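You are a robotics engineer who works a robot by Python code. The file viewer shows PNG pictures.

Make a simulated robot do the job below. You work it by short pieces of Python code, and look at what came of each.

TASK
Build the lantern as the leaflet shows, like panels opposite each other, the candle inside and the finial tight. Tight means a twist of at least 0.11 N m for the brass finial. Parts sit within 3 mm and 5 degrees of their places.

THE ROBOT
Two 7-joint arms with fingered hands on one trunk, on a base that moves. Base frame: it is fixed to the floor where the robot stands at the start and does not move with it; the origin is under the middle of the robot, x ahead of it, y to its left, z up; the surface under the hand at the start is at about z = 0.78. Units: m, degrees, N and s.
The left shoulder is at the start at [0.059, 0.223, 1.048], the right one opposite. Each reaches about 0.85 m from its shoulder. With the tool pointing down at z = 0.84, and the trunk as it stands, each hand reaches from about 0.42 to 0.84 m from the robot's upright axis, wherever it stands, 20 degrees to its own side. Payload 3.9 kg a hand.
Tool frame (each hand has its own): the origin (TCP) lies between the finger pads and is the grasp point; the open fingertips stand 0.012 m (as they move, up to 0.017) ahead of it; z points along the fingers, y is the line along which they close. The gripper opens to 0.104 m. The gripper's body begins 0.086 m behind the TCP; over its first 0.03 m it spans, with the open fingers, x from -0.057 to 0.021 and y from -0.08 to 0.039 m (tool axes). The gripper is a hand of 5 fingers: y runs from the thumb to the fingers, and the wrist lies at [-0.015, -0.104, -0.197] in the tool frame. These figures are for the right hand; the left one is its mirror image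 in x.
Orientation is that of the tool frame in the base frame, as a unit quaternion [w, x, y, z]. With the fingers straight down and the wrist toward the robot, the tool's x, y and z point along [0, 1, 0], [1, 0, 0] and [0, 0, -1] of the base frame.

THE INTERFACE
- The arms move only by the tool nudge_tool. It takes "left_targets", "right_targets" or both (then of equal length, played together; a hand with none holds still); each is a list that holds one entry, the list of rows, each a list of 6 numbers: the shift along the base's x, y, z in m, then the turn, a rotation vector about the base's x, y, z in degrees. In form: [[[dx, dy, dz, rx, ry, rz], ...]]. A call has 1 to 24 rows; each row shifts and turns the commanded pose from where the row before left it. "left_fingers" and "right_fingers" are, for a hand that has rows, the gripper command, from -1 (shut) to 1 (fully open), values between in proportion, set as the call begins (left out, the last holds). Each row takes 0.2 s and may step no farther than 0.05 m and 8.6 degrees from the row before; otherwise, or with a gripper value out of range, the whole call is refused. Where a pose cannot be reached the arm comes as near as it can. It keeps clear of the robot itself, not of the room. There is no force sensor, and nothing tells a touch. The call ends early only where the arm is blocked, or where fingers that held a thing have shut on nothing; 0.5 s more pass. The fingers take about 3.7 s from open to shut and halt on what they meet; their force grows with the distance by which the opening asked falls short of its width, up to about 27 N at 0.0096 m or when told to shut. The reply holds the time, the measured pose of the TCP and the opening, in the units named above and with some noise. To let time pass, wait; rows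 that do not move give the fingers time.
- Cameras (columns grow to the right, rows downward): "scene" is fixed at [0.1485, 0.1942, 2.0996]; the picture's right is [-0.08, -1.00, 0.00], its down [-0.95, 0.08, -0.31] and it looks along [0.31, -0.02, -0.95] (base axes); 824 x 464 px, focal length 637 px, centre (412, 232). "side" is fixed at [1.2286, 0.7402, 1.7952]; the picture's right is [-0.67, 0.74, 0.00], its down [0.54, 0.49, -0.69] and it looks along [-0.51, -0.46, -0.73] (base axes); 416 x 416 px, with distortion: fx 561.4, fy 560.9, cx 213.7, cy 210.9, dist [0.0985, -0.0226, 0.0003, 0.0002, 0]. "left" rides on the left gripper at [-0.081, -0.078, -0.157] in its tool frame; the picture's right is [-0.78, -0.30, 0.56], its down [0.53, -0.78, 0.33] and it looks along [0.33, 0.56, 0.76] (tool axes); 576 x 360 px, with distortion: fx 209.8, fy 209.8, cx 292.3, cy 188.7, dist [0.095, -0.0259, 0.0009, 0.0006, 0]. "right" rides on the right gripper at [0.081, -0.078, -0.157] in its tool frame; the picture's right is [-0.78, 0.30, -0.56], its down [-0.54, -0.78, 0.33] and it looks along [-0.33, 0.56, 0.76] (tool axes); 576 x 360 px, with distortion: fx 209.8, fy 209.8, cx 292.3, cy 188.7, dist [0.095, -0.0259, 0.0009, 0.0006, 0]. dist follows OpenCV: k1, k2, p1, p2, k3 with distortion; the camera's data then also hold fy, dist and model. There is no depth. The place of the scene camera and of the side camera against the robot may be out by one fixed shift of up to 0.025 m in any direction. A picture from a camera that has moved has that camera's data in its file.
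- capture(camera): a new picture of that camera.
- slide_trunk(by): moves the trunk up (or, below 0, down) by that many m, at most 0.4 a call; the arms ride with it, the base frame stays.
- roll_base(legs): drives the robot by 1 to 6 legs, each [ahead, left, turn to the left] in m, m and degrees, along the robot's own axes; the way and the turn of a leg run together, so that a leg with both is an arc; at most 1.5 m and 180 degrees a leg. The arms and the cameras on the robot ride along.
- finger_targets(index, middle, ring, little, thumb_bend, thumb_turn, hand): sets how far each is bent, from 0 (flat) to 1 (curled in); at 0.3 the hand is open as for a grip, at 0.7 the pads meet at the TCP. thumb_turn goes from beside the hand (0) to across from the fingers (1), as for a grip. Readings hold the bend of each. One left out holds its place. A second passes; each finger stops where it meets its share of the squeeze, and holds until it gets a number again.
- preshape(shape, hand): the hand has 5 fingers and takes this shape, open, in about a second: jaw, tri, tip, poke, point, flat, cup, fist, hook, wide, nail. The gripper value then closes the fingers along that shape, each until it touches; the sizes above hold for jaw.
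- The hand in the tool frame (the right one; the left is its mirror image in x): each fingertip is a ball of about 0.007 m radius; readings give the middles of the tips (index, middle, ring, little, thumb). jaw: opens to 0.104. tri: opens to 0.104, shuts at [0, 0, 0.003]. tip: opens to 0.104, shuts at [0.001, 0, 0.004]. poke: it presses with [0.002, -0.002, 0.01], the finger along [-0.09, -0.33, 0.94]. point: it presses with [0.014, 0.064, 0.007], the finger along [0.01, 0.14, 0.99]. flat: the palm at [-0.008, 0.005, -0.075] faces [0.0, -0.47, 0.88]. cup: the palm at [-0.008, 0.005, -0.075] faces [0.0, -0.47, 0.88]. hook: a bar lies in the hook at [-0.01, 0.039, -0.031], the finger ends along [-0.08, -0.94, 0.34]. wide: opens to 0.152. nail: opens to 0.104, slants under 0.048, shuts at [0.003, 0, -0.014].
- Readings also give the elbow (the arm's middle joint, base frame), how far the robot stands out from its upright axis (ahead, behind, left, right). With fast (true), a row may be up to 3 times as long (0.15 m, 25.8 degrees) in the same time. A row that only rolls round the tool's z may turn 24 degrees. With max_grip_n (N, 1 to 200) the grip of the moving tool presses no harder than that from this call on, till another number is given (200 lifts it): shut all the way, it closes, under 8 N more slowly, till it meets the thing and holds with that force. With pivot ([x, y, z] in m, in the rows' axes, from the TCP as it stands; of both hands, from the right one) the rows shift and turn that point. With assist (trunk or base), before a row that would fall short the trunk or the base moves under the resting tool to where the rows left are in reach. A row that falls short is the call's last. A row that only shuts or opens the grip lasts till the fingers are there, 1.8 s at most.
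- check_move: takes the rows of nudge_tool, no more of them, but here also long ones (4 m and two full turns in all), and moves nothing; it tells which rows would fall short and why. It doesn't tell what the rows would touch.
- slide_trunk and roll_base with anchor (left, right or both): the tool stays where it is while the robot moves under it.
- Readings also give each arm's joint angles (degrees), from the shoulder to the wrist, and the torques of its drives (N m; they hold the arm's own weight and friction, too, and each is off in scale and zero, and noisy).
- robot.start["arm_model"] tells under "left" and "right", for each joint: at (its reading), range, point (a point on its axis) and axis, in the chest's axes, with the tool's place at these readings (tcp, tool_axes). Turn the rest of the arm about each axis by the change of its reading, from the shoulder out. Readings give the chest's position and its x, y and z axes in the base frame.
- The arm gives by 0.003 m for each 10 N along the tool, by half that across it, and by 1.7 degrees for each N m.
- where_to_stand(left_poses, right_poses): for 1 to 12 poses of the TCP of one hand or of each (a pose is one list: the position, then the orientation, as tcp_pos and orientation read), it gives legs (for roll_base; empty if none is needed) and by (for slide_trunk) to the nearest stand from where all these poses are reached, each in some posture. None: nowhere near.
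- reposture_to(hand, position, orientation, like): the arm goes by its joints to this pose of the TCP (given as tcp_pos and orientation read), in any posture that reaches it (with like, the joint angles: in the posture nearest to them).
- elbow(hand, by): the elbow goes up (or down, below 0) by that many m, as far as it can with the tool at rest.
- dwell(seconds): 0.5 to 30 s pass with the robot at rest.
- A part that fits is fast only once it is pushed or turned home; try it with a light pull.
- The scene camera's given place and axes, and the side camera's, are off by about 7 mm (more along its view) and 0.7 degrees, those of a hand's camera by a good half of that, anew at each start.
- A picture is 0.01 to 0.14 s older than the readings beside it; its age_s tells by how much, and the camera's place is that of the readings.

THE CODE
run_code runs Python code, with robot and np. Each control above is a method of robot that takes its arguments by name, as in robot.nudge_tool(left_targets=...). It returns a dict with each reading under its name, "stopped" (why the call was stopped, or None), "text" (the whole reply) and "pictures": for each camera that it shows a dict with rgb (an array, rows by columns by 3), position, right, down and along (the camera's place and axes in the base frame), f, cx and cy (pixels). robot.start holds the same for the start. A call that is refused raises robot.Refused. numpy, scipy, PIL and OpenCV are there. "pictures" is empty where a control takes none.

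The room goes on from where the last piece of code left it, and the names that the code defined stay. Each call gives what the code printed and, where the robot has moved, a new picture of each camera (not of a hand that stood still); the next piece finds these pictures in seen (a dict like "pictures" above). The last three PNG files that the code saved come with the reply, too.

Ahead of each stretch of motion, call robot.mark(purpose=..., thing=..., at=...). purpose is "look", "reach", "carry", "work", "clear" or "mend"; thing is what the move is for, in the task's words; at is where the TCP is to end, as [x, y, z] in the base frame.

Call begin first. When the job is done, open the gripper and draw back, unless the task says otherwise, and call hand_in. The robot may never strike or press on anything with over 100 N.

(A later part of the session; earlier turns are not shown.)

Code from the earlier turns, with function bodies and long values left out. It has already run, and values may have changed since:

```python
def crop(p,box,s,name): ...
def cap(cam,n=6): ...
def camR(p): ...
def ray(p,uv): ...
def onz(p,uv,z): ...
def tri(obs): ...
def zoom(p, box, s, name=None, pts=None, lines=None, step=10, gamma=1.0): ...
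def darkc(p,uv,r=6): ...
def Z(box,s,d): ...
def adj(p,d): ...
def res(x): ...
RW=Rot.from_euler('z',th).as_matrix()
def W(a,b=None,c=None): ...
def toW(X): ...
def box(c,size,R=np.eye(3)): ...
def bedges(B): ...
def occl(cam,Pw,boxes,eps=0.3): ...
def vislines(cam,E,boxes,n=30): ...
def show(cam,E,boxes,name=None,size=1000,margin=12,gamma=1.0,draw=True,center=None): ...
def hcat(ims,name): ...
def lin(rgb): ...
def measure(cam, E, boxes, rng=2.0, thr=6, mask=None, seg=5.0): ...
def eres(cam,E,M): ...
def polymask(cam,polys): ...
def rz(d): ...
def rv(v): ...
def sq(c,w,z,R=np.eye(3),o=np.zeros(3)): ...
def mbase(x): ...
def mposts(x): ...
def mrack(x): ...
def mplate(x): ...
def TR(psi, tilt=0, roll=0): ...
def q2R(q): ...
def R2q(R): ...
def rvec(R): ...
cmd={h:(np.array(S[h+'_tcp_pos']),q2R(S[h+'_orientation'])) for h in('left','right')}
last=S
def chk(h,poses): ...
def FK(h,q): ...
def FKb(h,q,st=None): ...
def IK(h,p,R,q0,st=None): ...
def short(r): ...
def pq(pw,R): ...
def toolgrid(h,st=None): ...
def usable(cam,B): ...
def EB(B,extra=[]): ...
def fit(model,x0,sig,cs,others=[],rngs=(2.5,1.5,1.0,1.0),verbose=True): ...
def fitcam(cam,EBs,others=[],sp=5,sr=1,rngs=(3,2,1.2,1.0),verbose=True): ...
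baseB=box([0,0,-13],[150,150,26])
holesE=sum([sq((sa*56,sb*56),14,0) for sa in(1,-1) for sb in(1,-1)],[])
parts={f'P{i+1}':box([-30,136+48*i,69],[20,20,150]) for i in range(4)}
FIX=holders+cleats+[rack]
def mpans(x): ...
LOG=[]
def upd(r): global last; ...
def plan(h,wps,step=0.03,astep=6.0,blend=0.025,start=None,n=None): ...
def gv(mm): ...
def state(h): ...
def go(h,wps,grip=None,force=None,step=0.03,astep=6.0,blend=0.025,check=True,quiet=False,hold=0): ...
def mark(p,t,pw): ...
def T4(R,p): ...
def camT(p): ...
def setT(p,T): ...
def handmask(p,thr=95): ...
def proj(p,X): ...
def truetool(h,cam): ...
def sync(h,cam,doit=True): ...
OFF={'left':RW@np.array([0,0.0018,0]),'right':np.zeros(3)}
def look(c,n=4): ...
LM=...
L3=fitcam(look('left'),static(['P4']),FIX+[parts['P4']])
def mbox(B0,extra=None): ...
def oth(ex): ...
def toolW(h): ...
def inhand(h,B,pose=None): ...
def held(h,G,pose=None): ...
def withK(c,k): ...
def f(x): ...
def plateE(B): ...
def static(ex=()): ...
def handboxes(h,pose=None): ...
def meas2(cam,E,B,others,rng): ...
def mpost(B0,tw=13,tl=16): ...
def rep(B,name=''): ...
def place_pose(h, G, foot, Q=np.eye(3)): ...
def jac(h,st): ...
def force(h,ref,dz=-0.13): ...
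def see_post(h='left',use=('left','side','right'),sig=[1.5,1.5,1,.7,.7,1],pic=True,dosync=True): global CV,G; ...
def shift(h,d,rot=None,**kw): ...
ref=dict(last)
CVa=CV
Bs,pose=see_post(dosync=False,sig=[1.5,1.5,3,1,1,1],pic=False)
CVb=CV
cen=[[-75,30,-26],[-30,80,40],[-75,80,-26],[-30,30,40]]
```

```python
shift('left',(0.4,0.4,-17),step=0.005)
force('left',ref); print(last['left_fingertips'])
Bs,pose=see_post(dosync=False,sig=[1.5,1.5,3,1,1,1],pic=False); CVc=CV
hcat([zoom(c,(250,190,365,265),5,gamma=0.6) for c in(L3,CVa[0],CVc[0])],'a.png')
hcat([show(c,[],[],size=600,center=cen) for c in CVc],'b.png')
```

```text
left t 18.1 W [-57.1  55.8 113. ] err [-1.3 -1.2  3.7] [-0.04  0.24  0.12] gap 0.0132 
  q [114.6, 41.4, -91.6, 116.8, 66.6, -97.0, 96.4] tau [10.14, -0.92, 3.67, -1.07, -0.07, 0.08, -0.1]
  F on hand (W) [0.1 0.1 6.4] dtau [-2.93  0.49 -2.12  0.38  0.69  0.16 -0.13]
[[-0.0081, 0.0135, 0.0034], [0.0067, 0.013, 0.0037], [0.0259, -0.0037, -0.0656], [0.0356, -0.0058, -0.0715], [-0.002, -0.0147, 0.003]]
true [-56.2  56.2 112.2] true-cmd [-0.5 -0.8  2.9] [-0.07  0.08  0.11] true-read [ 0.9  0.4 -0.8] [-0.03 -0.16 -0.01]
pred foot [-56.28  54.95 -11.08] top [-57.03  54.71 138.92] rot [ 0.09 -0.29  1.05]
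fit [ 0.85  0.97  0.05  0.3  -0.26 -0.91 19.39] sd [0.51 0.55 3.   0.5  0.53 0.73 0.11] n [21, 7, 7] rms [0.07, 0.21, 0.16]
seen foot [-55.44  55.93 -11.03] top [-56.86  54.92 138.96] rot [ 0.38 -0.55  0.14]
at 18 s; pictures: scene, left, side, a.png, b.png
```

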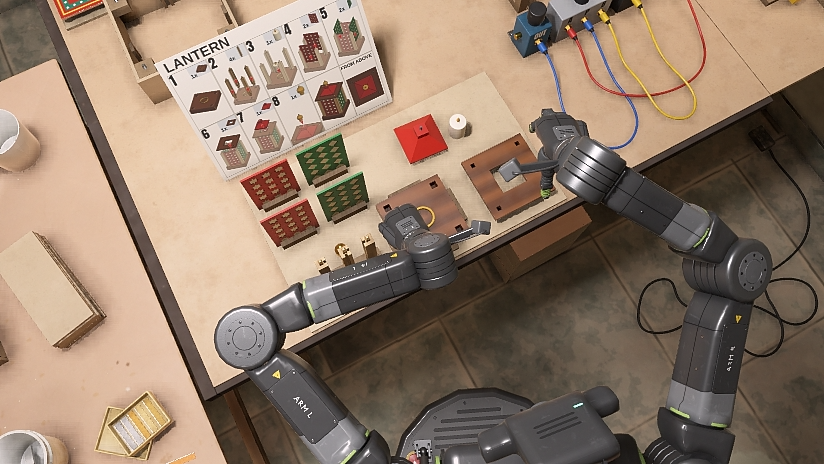

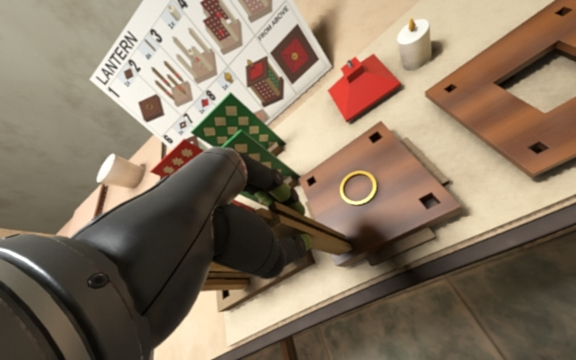

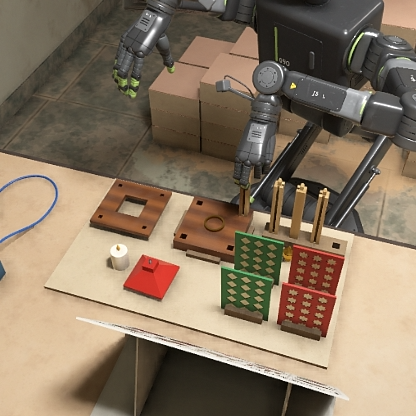

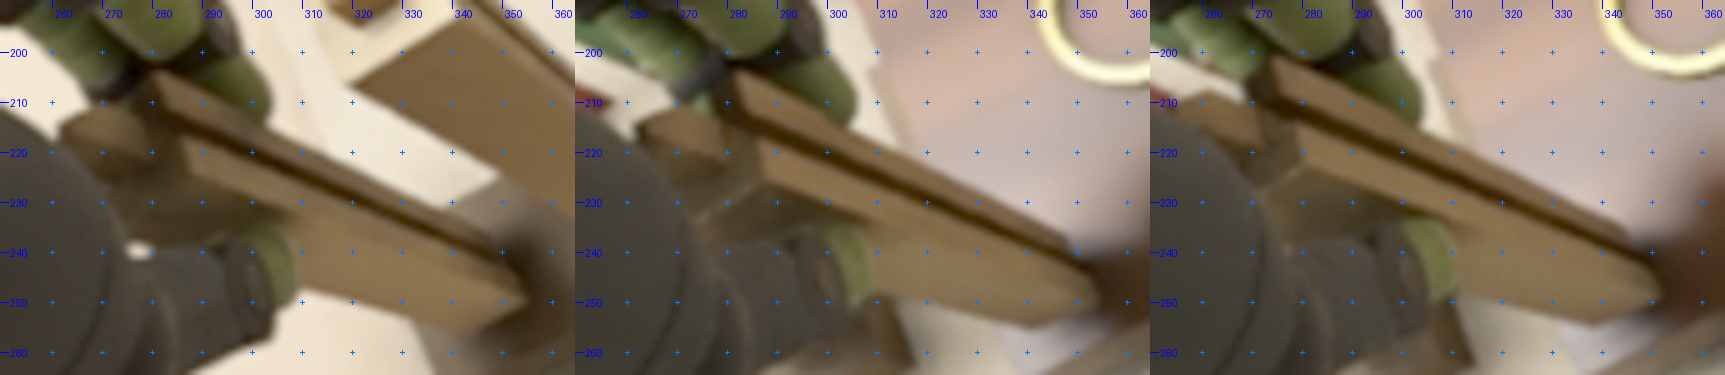

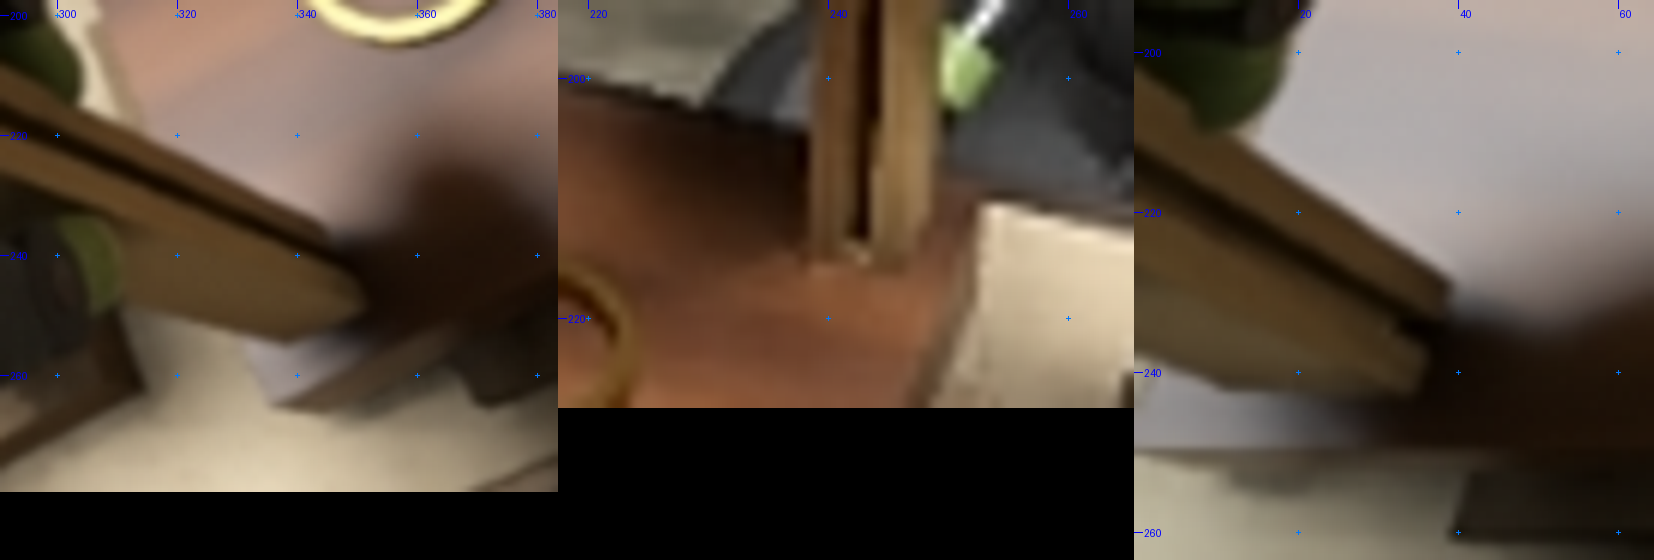

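```python
def go(h,wps,grip=None,force=None,step=0.03,astep=6.0,blend=0.025,check=True,quiet=False,hold=0,pre=None):
    wps=[(W(a),R) for a,R in wps]; p0,R0=cmd[h]; prows=[]
    if pre is not None:
        for d in pre: v=RW@np.array(d,float)/1000; prows.append([*map(float,v),0.,0.,0.]); p0=p0+v
    rows,end=plan(h,wps,step,astep,blend,start=(p0,R0)) if wps else ([],(p0,R0)); rows=prows+rows+[[0.]*6]*hold
    if check:
        t=(robot.check_move(**{h+'_targets':[rows]}) if len(rows)<=24 else chk(h,wps))['text']
        if not t.startswith('every'): raise RuntimeError(t)
    for i in range(0,len(rows),24):
        kw={h+'_targets':[rows[i:i+24]]}
        if grip is not None and i==0: kw[h+'_fingers']=grip
        if force is not None: kw['max_grip_n']=force
        r=upd(robot.nudge_tool(**kw))
        if r['stopped']:
            print(r['text']); cmd[h]=(np.array(r[h+'_tcp_pos'])+OFF[h],q2R(r[h+'_orientation'])); raise RuntimeError('stopped')
    cmd[h]=end
    if not quiet: state(h)
    return r
parts['NL']=box([-56,56,75],[20,20,150])
mark('clear','post',(-56,56,200))
go('left',[],pre=[(0,0,1.5),(0,0,1.5),(0,0,0)],grip=gv(48))
mark('reach','post',(-30,232,118))
go('left',[((-56,56.5,205),TR(0)),((-30,232,200),TR(0)),((-30.2,232,119),TR(0))],blend=0.02)
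LM_closed=LM; LM_open=[[(0,230),(100,226),(160,180),(212,143),(245,146),(275,157),(302,190),(302,204),(282,214),(262,205),(285,250),(315,250),(321,270),(300,288),(262,296),(215,270),(180,340),(150,360),(0,360)]]
LM=LM_open
L=fitcam(look('left'),static(),FIX,sp=1,sr=0.15); sync('left',L)
Sd=look('side');Sc=look('scene');HB=handboxes('left');Sd['occ']=HB;Sc['occ']=HB
Rt=fitcam(look('right'),static(),FIX,sp=1,sr=0.1)
m=mbox(parts['NL']); x=fit(m,np.zeros(6),[1,1,2,1,1,2],[L,Sd,Sc,Rt],oth(['NL'])); rep(m(x)[1][0])
hcat([show(c,*m(x),size=700,margin=10,gamma=0.8) for c in(Sc,Sd,Rt)],'a.png')
for k in('P1','P2','P3'):
    m=mbox(parts[k]); x=fit(m,np.zeros(6),[1,1,2,1,1,2],[L,Sd],oth([k])); rep(m(x)[1][0],k)
```

```text
left t 19.2 W [-56.9  55.9 112.5] err [-1.2 -1.1  0.2] [0.12 0.62 0.03] gap 0.0388 
  q [114.6, 41.3, -91.6, 116.7, 66.9, -97.1, 96.3] tau [13.45, -1.35, 5.72, -1.5, -0.69, 0.01, -0.02]
left t 22.4 W [-29.8 232.1 118.3] err [ 0.4  0.1 -0.7] [ 0.2   0.54 -0.11] gap 0.0479 
  q [115.0, 73.7, -87.9, 125.9, 67.7, -91.7, 73.7] tau [9.18, -2.18, 5.84, -1.08, -0.67, 0.25, 0.04]
cam [ 0.96 -0.44 -0.12 -0.11  0.08  0.05] sd [0.07 0.09 0.07 0.02 0.02 0.02] 431 med 0.154
true [-29.5 233.  117.9] true-cmd [ 0.7  1.  -1.1] [ 0.14  0.66 -0.06] true-read [ 0.3  0.9 -0.4] [-0.06  0.12  0.05]
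cam [ 5.61  0.64  0.91 -0.06  0.54  0.18] sd [0.67 0.59 0.39 0.07 0.09 0.03] 185 med 0.141
fit [-0.08  0.04  0.18 -0.18 -0.09 -0.05] sd [0.05 0.07 0.2  0.08 0.05 0.19] n [63, 22, 15, 17] rms [0.11, 0.25, 0.15, 0.22]
 foot [-55.96  55.8    0.18] top [-56.2   56.28 150.18] rot [-0.18 -0.09 -0.05]
fit [ 0.09 -0.13  0.66 -0.47 -0.3  -1.79] sd [0.17 0.06 0.32 0.07 0.12 0.36] n [42, 21] rms [0.25, 0.18]
P1 foot [-29.53 135.25  -5.33] top [-30.28 136.5  144.66] rot [-0.47 -0.3  -1.79]
fit [ 0.22 -0.02  0.65  0.07 -0.32  0.3 ] sd [0.21 0.11 0.33 0.1  0.18 0.39] n [47, 22] rms [0.28, 0.16]
P2 foot [-29.35 184.08  -5.35] top [-30.2  183.89 144.65] rot [ 0.07 -0.32  0.3 ]
fit [ 1.67  1.27 -6.64 -1.82  1.51 -0.21] sd [0.3  0.33 1.53 0.47 0.45 0.57] n [36, 5] rms [0.19, 0.51]
P3 foot [-30.31 230.89 -12.57] top [-26.35 235.65 137.3 ] rot [-1.82  1.51 -0.21]
at 22 s; pictures: scene, left, side, a.png
```

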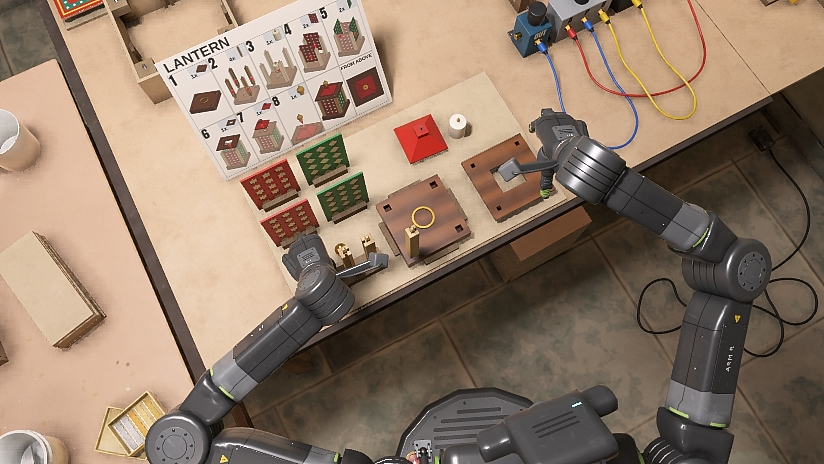

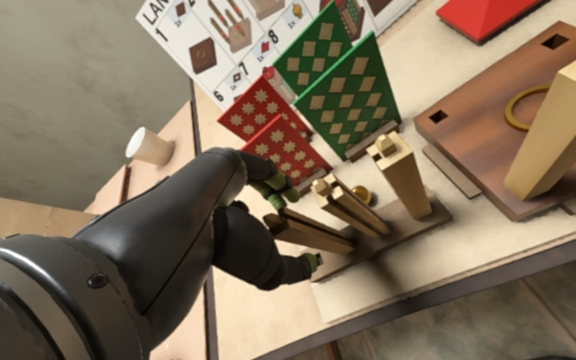

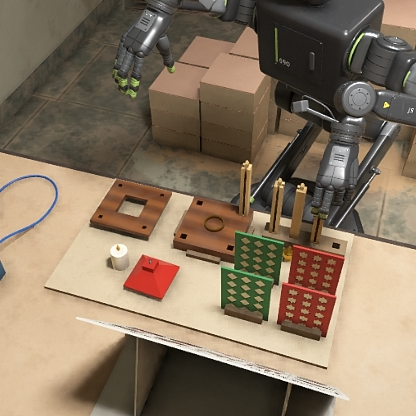

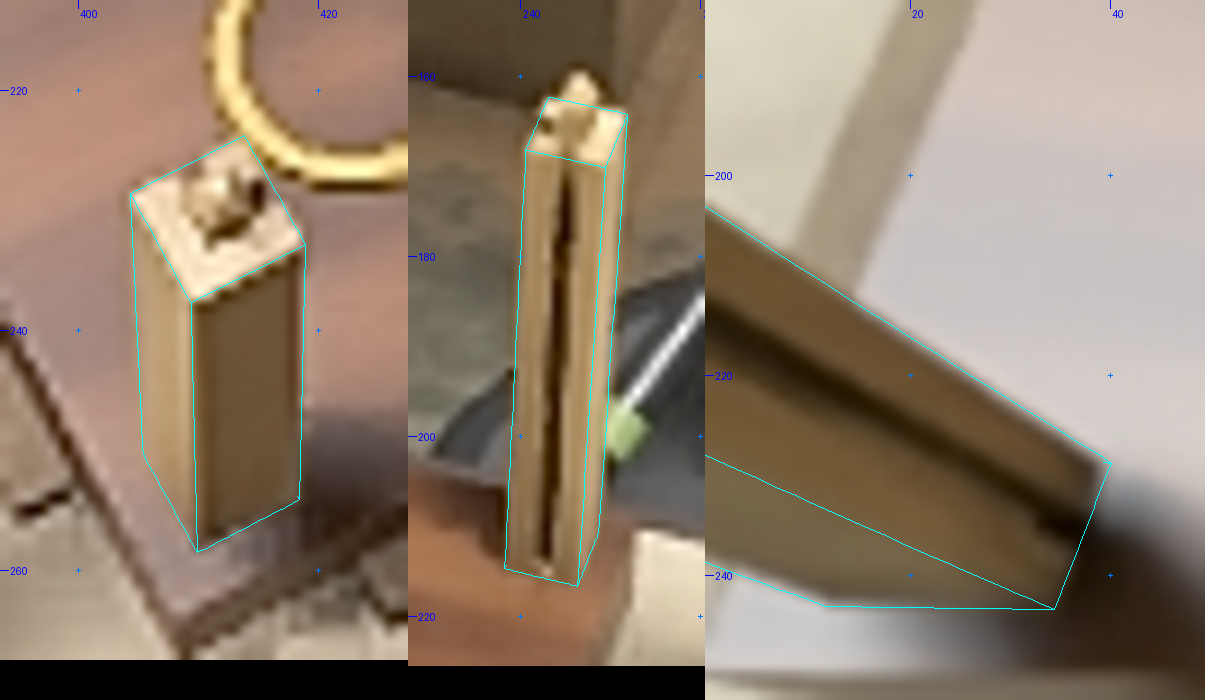

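```python
r=go('left',[((-30.2,232,118),cmd['left'][1])],grip=-1,force=16,hold=5); print(r['left_fingertips'])
LM=LM_closed
L=fitcam(look('left'),static(['P3']),FIX+[parts['P3']],sp=1,sr=0.15); sync('left',L)
B=parts.pop('P3'); G=inhand('left',(B[0]+[0,0,0.3],B[1],B[2]))
assert 0.011<last['left_finger_gap']<0.02
mark('carry','post',(56,56,124))
p=toW(cmd['left'][0]);R0=cmd['left'][1]
end=place_pose('left',G,(56,56,23),rz(-90))
r=go('left',[(p+[0,0,32],R0),(p+[0,0,68],R0),((35,205,194),TR(-25)),((50,100,194),TR(-78)),(end[0]+[0,0,42],end[1]),end],step=0.025)
Bs,pose=see_post(sig=[2,2,.7,1,1,2])
```

```text
left t 24.0 W [-31.2 229.2 119.3] err [-1.  -2.8  1.3] [ 0.06 -0.12 -0.05] gap 0.0163 
  q [115.0, 73.5, -87.9, 126.0, 67.7, -91.9, 74.0] tau [8.45, -2.08, 5.66, -0.95, -0.7, 0.24, 0.02]
[[-0.0094, 0.015, 0.0041], [0.009, 0.0134, 0.004], [0.0249, -0.0062, -0.0564], [0.0364, -0.0081, -0.0618], [-0.0001, -0.0172, 0.0027]]
cam [ 0.66  1.21 -0.54 -0.13  0.04  0.05] sd [0.07 0.09 0.07 0.02 0.02 0.02] 393 med 0.147
true [-30.5 231.6 118.5] true-cmd [-0.3 -0.4  0.5] [-0.04 -0.03 -0.  ] true-read [ 0.8  2.4 -0.8] [-0.1   0.09  0.05]
left t 28.8 W [ 54.6  54.6 148.9] err [-0.9 -1.8  1.7] [-0.35  0.27  0.31] gap 0.0141 
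  q [106.4, 42.2, -78.2, 70.0, 110.9, -77.1, -36.5] tau [15.87, -0.11, 6.28, -0.28, 0.48, 0.56, -0.04]
true [ 56.2  57.1 148. ] true-cmd [0.6 0.7 0.8] [-0.41  0.34  0.26] true-read [ 1.5  2.5 -0.9] [-0.06  0.07 -0.05]
pred foot [55.84 55.76 23.84] top [ 56.74  56.84 173.83] rot [ -0.59  -0.06 -89.74]
fit [-2.04 -0.02 -1.64  0.08  1.52  1.87 19.57] sd [0.17 0.11 0.48 0.1  0.12 0.46 0.1 ] n [31, 8, 32] rms [0.16, 0.24, 0.17]
seen foot [53.81 55.74 22.2 ] top [ 58.66  56.72 172.12] rot [ -1.72   1.19 -87.85]
at 29 s; pictures: scene, left, side, a.png
```

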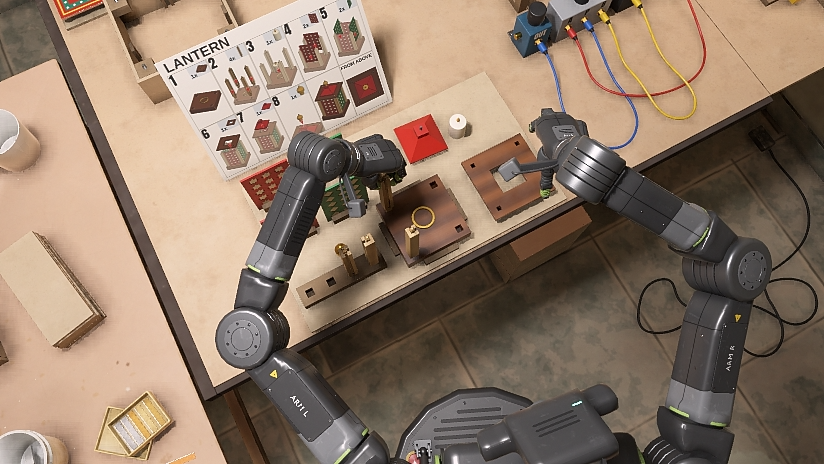

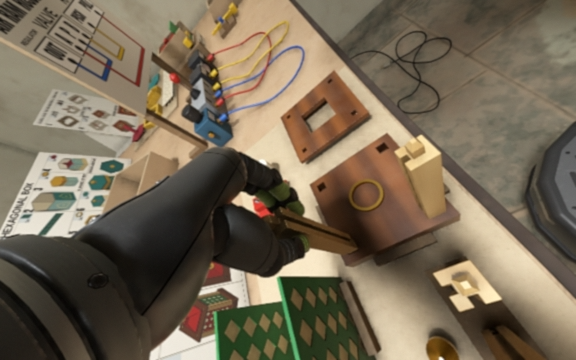

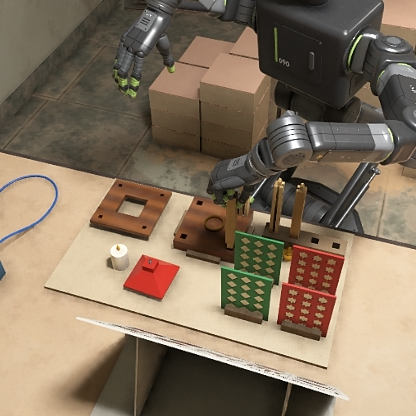

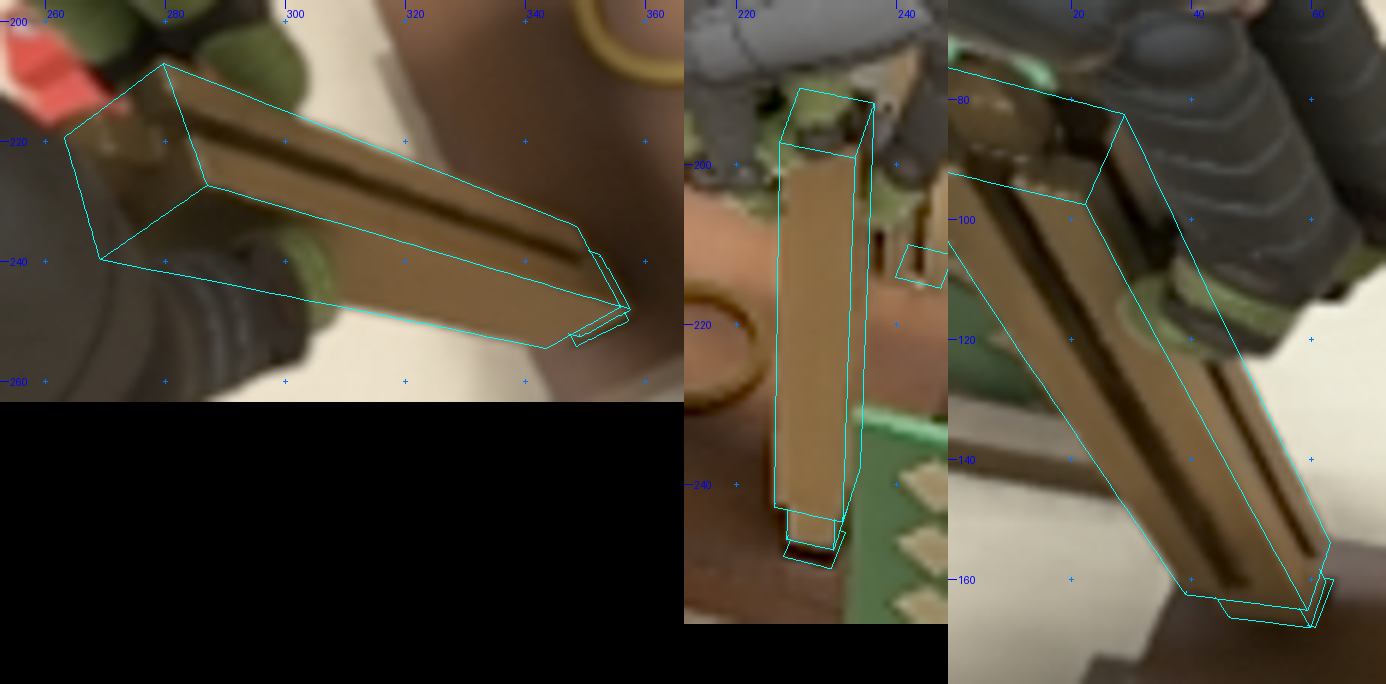

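```python
def rep(B,name=''):
    c,h,R=B; yaw=np.degrees(np.arctan2(R[1,0],R[0,0]))
    print(name,'foot',np.round(c-R[:,2]*h[2],2),'top',np.round(c+R[:,2]*h[2],2),'yaw',round(yaw,2),'tilt',np.round(rvec(R@rz(-yaw))[:2],2))
G=inhand('left',Bs)
U=('side','right','scene')
Bs,pose=see_post(use=U,pic=False); G=inhand('left',Bs)
r=go('left',[place_pose('left',G,(56,56,20.5),rz(-89.5))],step=0.004,astep=1.5)
Bs,pose=see_post(use=U); G=inhand('left',Bs)
```

```text
true [ 56.2  57.1 148. ] true-cmd [-0. -0.  0.] [-0.   -0.01 -0.  ] true-read [ 1.5  2.5 -0.9] [-0.06  0.06 -0.06]
pred foot [53.82 55.73 22.21] top [ 58.65  56.71 172.13] yaw -87.86 tilt [-0.37  1.85]
fit [-0.03  0.05 -0.23  0.03  0.04  0.17 19.59] sd [0.16 0.1  0.41 0.09 0.11 0.4  0.09] n [32, 8, 31, 10] rms [0.15, 0.25, 0.18, 0.14]
seen foot [53.79 55.78 21.98] top [ 58.72  56.71 171.9 ] yaw -87.69 tilt [-0.35  1.88]
left t 29.7 W [ 52.3  54.3 145.2] err [-2.  -2.3 -1.4] [ 0.33 -0.3   0.11] gap 0.0145 
  q [106.2, 42.4, -78.2, 71.5, 109.8, -76.7, -37.8] tau [16.28, -0.11, 6.17, 0.3, 0.43, 0.67, 0.06]
true [ 54.1  56.6 146.2] true-cmd [-0.1  0.  -0.3] [ 0.28 -0.39  0.16] true-read [1.8 2.3 1. ] [-0.05 -0.09  0.05]
pred foot [56.71 56.64 20.18] top [ 55.7   55.9  170.18] yaw -89.34 tilt [ 0.28 -0.39]
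fit [ 3.47  0.07 -1.02 -0.14 -1.24  4.91 19.  ] sd [0.21 0.14 0.57 0.14 0.15 0.58 0.12] n [27, 12, 16, 8] rms [0.14, 0.42, 0.35, 0.11]
seen foot [60.18 56.7  19.17] top [ 55.97  56.11 169.11] yaw -84.43 tilt [ 0.23 -1.61]
at 30 s; pictures: scene, side, a.png
```

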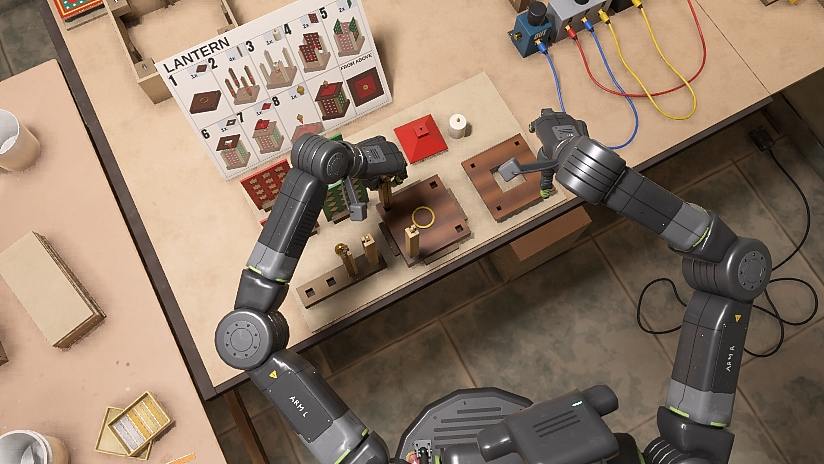

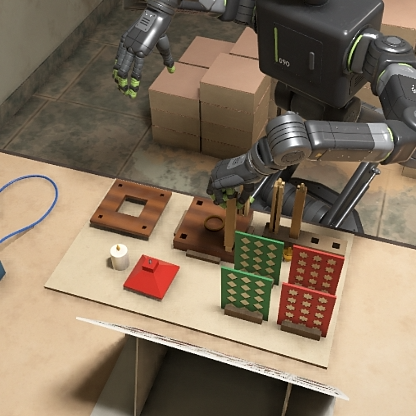

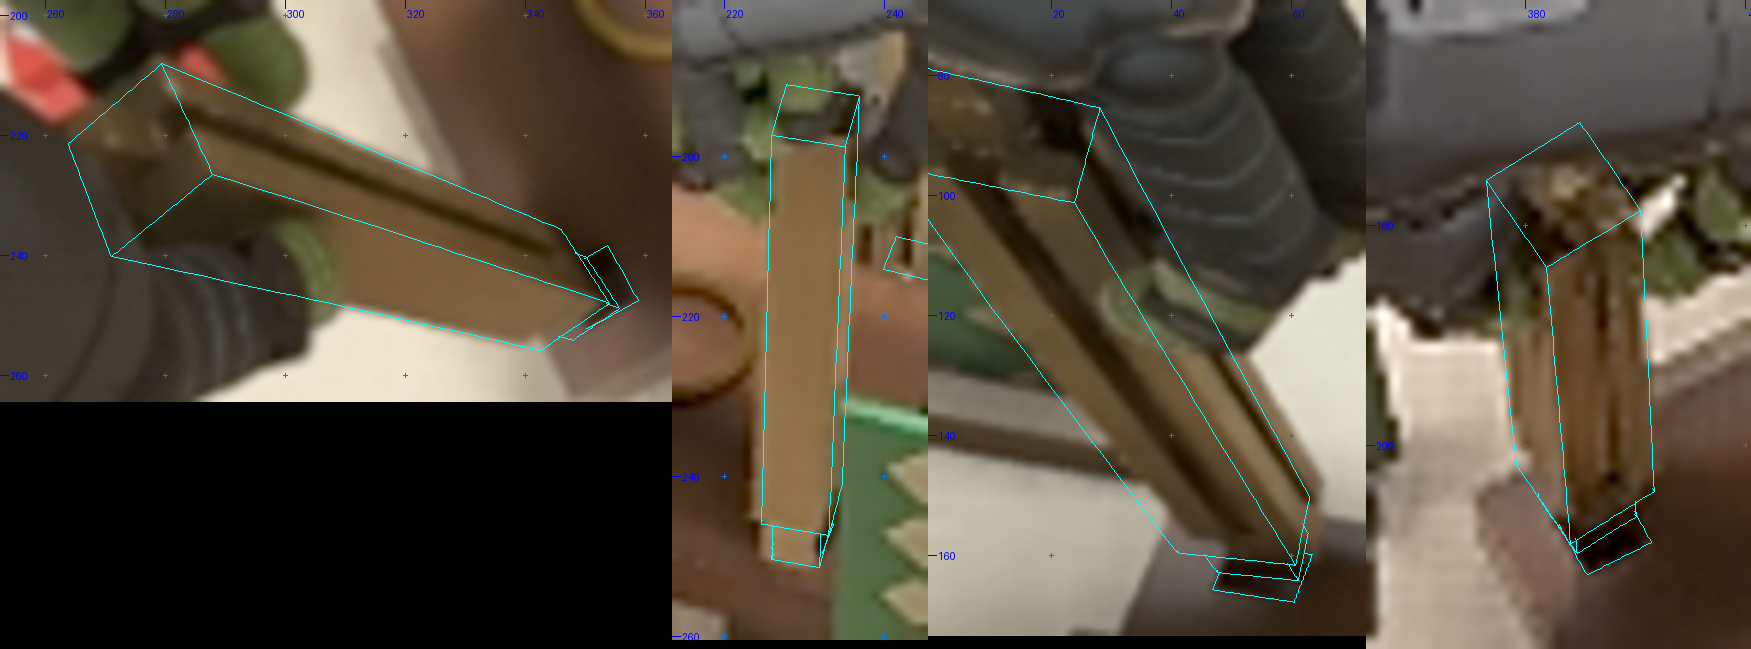

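```python
for l in LOG[-4:]: print(l['time_s'],l['left_fingertips'],l['left_bend'])
Bs,pose=see_post(use=U,sig=[4,4,1,3,3,6]); G=inhand('left',Bs)
Bs,pose=see_post(use=U,sig=[4,4,1,3,3,6]); G=inhand('left',Bs)
print(G)
hcat([zoom(c,(245,175,365,270),7,gamma=0.6) for c in(L,CV[0])],'b.png')
```

```text
22.4 [[-0.0079, 0.0312, 0.0042], [0.0083, 0.0315, 0.0042], [0.0249, -0.0073, -0.0546], [0.036, -0.0086, -0.0622], [-0.0002, -0.0317, 0.0025]] [0.52, 0.51, 0.95, 0.96, 0.52, 1.0]
24.0 [[-0.0094, 0.015, 0.0041], [0.009, 0.0134, 0.004], [0.0249, -0.0062, -0.0564], [0.0364, -0.0081, -0.0618], [-0.0001, -0.0172, 0.0027]] [0.64, 0.65, 0.95, 0.96, 0.63, 1.0]
28.8 [[-0.0084, 0.0137, 0.0033], [0.0083, 0.0127, 0.0047], [0.0252, -0.0046, -0.0649], [0.037, -0.0055, -0.0711], [0.0004, -0.0153, 0.0034]] [0.65, 0.65, 1.0, 1.0, 0.65, 1.0]
29.7 [[-0.0086, 0.015, 0.0027], [0.0103, 0.0129, 0.0031], [0.0252, -0.0046, -0.0649], [0.037, -0.0055, -0.0711], [0.0004, -0.0153, 0.0034]] [0.65, 0.66, 1.0, 1.0, 0.65, 1.0]
true [ 54.1  56.6 146.2] true-cmd [-0. -0.  0.] [ 0.   -0.01 -0.  ] true-read [1.8 2.3 1.1] [-0.05 -0.1   0.05]
pred foot [60.17 56.7  19.18] top [ 55.95  56.11 169.12] yaw -84.43 tilt [ 0.23 -1.61]
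fit [ 2.76 -2.46  0.68 -1.06 -1.16 -0.08 19.46] sd [0.15 0.12 0.53 0.13 0.12 0.43 0.11] n [28, 15, 26, 8] rms [0.13, 0.37, 0.25, 0.36]
seen foot [62.94 54.24 19.86] top [ 55.67  56.42 169.66] yaw -84.52 tilt [-0.84 -2.77]
true [ 54.1  56.6 146.2] true-cmd [ 0.  0. -0.] [-0.  0.  0.] true-read [1.8 2.3 1. ] [-0.05 -0.09  0.05]
pred foot [62.94 54.24 19.84] top [ 55.69  56.43 169.65] yaw -84.52 tilt [-0.84 -2.77]
fit [ 0.06  0.03  0.41  0.01 -0.07 -0.05 19.45] sd [0.16 0.12 0.52 0.14 0.13 0.44 0.11] n [28, 15, 26, 7] rms [0.13, 0.38, 0.27, 0.28]
seen foot [63.   54.27 20.26] top [ 55.57  56.43 170.06] yaw -84.57 tilt [-0.83 -2.84]
(array([ 3.4036,  1.8789, 51.2088]), array([10., 10., 75.]), array([[ 0.1207,  0.9926, -0.0146],
       [ 0.9922, -0.1211, -0.0279],
       [-0.0295, -0.0111, -0.9995]]))
at 30 s; pictures: a.png, b.png
```

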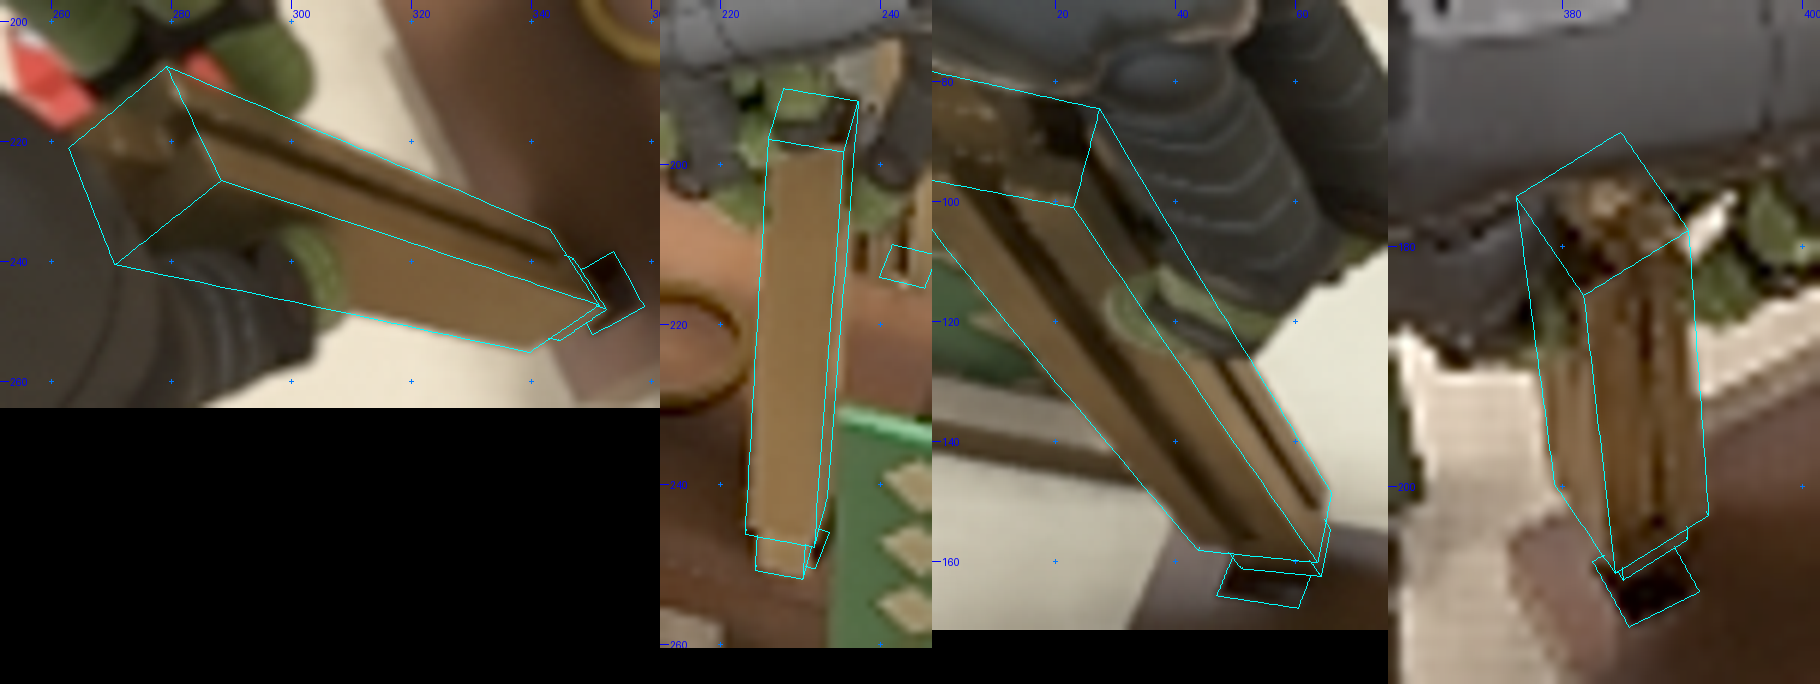

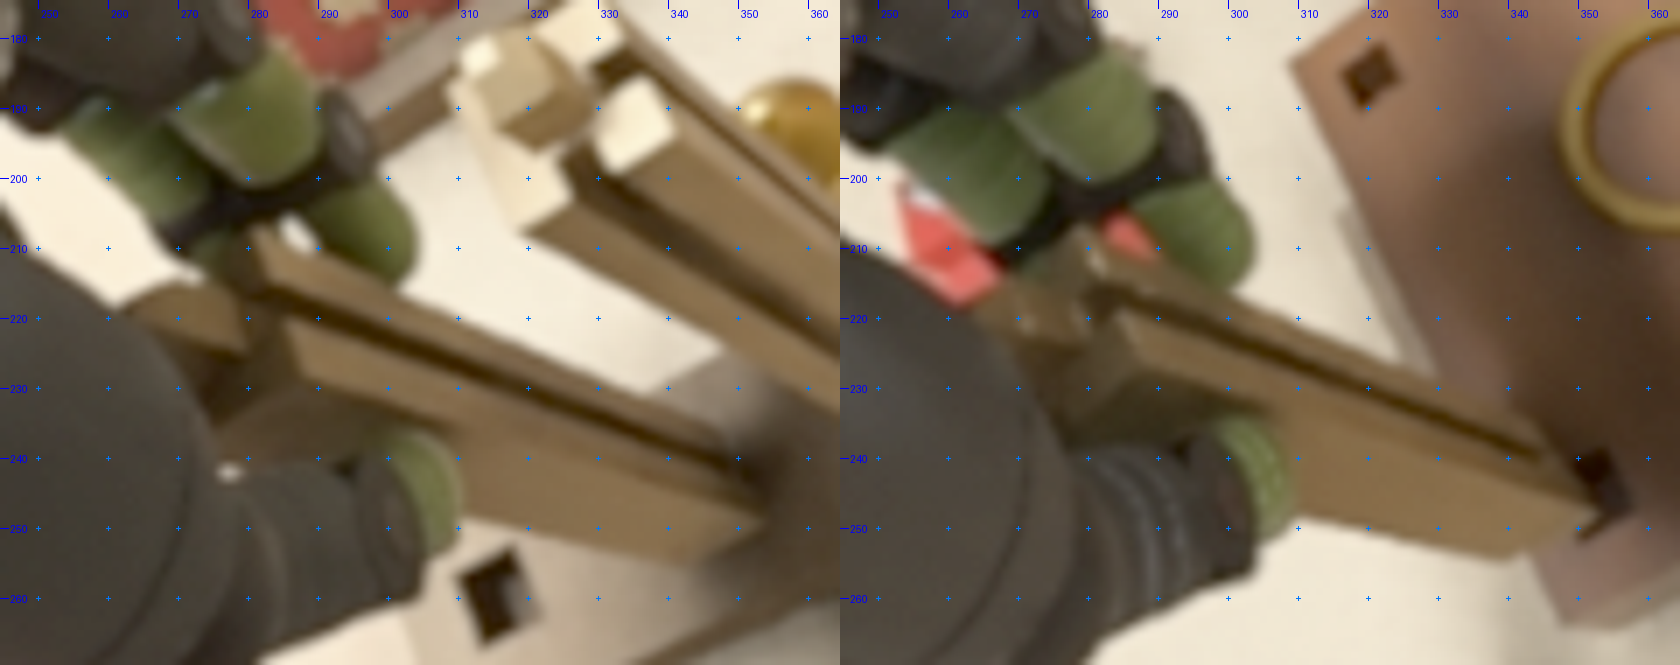

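```python
r=go('left',[place_pose('left',G,(56,56,21),rz(-89.5))],step=0.004,astep=2.5); print(r['left_fingertips'])
Bs,pose=see_post(use=U,sig=[4,4,1,3,3,6]); G=inhand('left',Bs)
```

```text
left t 31.0 W [ 53.   54.6 147.3] err [-0.4 -2.1  0. ] [-0.11  0.34 -0.18] gap 0.0144 
  q [106.0, 39.3, -77.2, 64.9, 113.1, -82.5, -44.1] tau [16.44, -0.91, 5.65, 0.25, 0.59, 0.47, 0.0]
[[-0.0089, 0.0148, 0.0035], [0.0092, 0.0136, 0.0032], [0.0252, -0.0046, -0.0649], [0.037, -0.0055, -0.0711], [0.0004, -0.0153, 0.0034]]
true [ 54.4  57.2 146.6] true-cmd [ 1.   0.5 -0.7] [-0.15  0.36 -0.13] true-read [ 1.4  2.6 -0.7] [-0.05  0.01  0.05]
pred foot [56.17 56.16 20.34] top [ 57.11  56.56 170.33] yaw -89.63 tilt [-0.15  0.36]
fit [ 0.09 -0.11  0.58 -0.06 -0.3   0.03 19.56] sd [0.14 0.12 0.4  0.11 0.11 0.46 0.1 ] n [26, 10, 31, 9] rms [0.16, 0.26, 0.13, 0.31]
seen foot [56.26 56.05 20.91] top [ 56.41  56.59 170.91] yaw -89.6 tilt [-0.21  0.06]
at 31 s; pictures: scene, left, side, a.png
```

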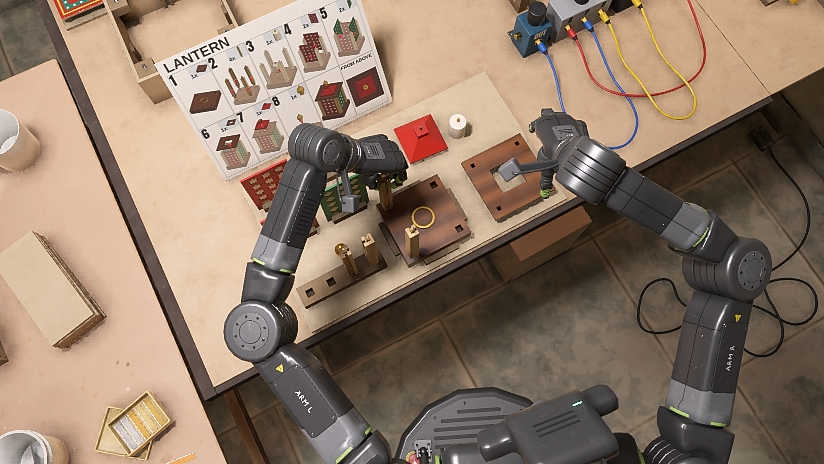

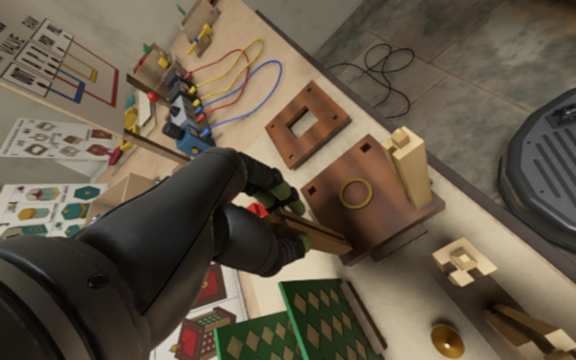

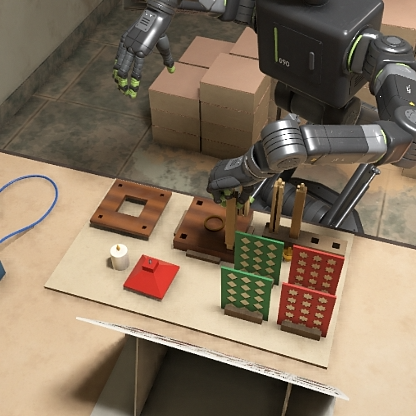

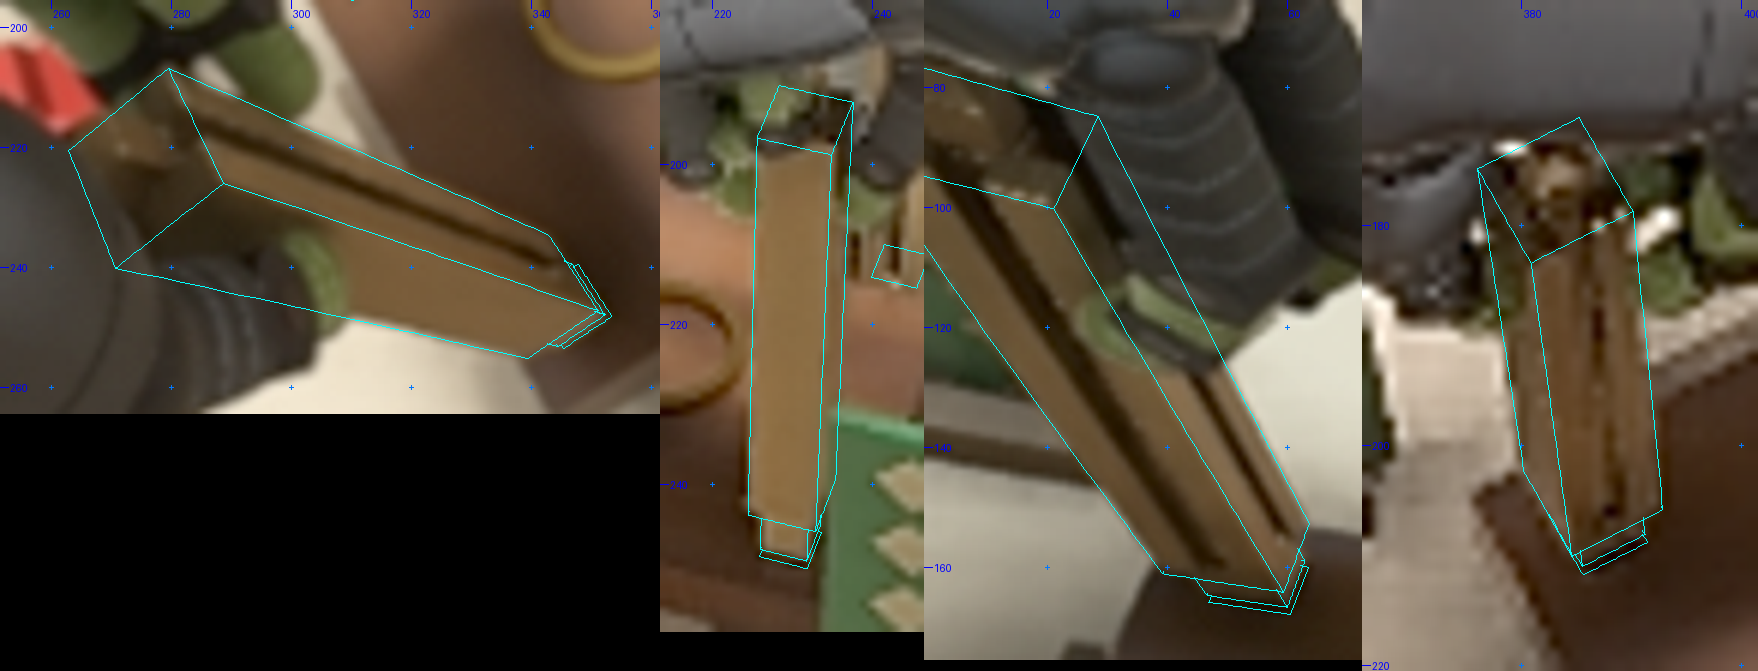

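```python
def insert_post(hole,Bs):
    global ref
    foot=Bs[0]-Bs[2][:,2]*(75+17.5); d=np.array(hole)-foot[:2]; ref=dict(last); zf=foot[2]+17.5
    shift('left',(d[0],d[1],-(zf-12.5)),step=0.004)
    F=force('left',ref); B2,pose=see_post(use=U,dosync=False,sig=[2,2,2,1.5,1.5,3])
    f2=B2[0]-B2[2][:,2]*75
    if F[2]>3 or np.linalg.norm(f2[:2]-hole)>1.0 or f2[2]>15: print('NOT IN'); return False
    top=B2[0]+B2[2][:,2]*50; d=np.clip(np.array(hole)-top[:2],-2,2)*0.8
    mark('work','post',(hole[0],hole[1],123))
    shift('left',(d[0],d[1],-12.5-5.5),step=0.005); force('left',ref)
    see_post(use=U,dosync=False,sig=[2,2,3,1.5,1.5,3]); return True
ok=insert_post((56,56),Bs)
```

```text
left t 32.1 W [ 52.2  54.2 139.2] err [-1.9 -3.1  1. ] [ 0.05 -0.01 -0.05] gap 0.0147 
  q [105.1, 39.7, -77.2, 65.6, 112.7, -81.7, -44.1] tau [16.25, 0.0, 6.02, 0.58, 0.55, 0.59, 0.06]
  F on hand (W) [-0.1  0.1 -0.5] dtau [-0.19  0.91  0.37  0.33 -0.04  0.12  0.06]
true [ 54.1  57.2 139. ] true-cmd [-0.  -0.1  0.8] [ 0.02 -0.02  0.02] true-read [ 1.8  3.  -0.2] [-0.03 -0.    0.07]
pred foot [56.01 56.01 13.31] top [ 56.12  56.5  163.3 ] yaw -89.58 tilt [-0.19  0.04]
fit [-0.3  -0.34 -0.09 -0.2   0.21 -0.   19.62] sd [0.17 0.14 0.52 0.12 0.12 0.47 0.1 ] n [25, 8, 26, 9] rms [0.14, 0.25, 0.15, 0.23]
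seen foot [55.71 55.67 13.21] top [ 56.37  56.67 163.21] yaw -89.58 tilt [-0.38  0.25]
left t 33.5 W [ 51.8  54.8 124.2] err [-2.2 -2.   4. ] [ 0.02 -0.12 -0.05] gap 0.0146 
  q [103.2, 40.2, -77.0, 66.6, 112.0, -80.1, -44.6] tau [13.48, 0.21, 4.21, 0.06, 0.07, 0.2, -0.09]
  F on hand (W) [-0.4 -0.4  4.3] dtau [-2.96  1.12 -1.44 -0.19 -0.52 -0.27 -0.09]
true [ 54.   56.4 123.7] true-cmd [ 0.1 -0.4  3.5] [-0.11 -0.15  0.06] true-read [ 2.3  1.6 -0.5] [-0.12 -0.03  0.11]
pred foot [56.24 54.98 -2.04] top [ 55.99  55.81 147.96] yaw -89.54 tilt [-0.31 -0.09]
fit [-0.64  0.93  2.22  0.47  0.72 -0.61 19.69] sd [0.22 0.17 0.65 0.18 0.19 0.54 0.12] n [28, 7, 20, 8] rms [0.16, 0.13, 0.15, 0.2]
seen foot [55.61 55.91  0.18] top [ 57.25  55.5  150.17] yaw -90.15 tilt [0.16 0.63]
at 34 s; pictures: scene, left, side, a.png
```

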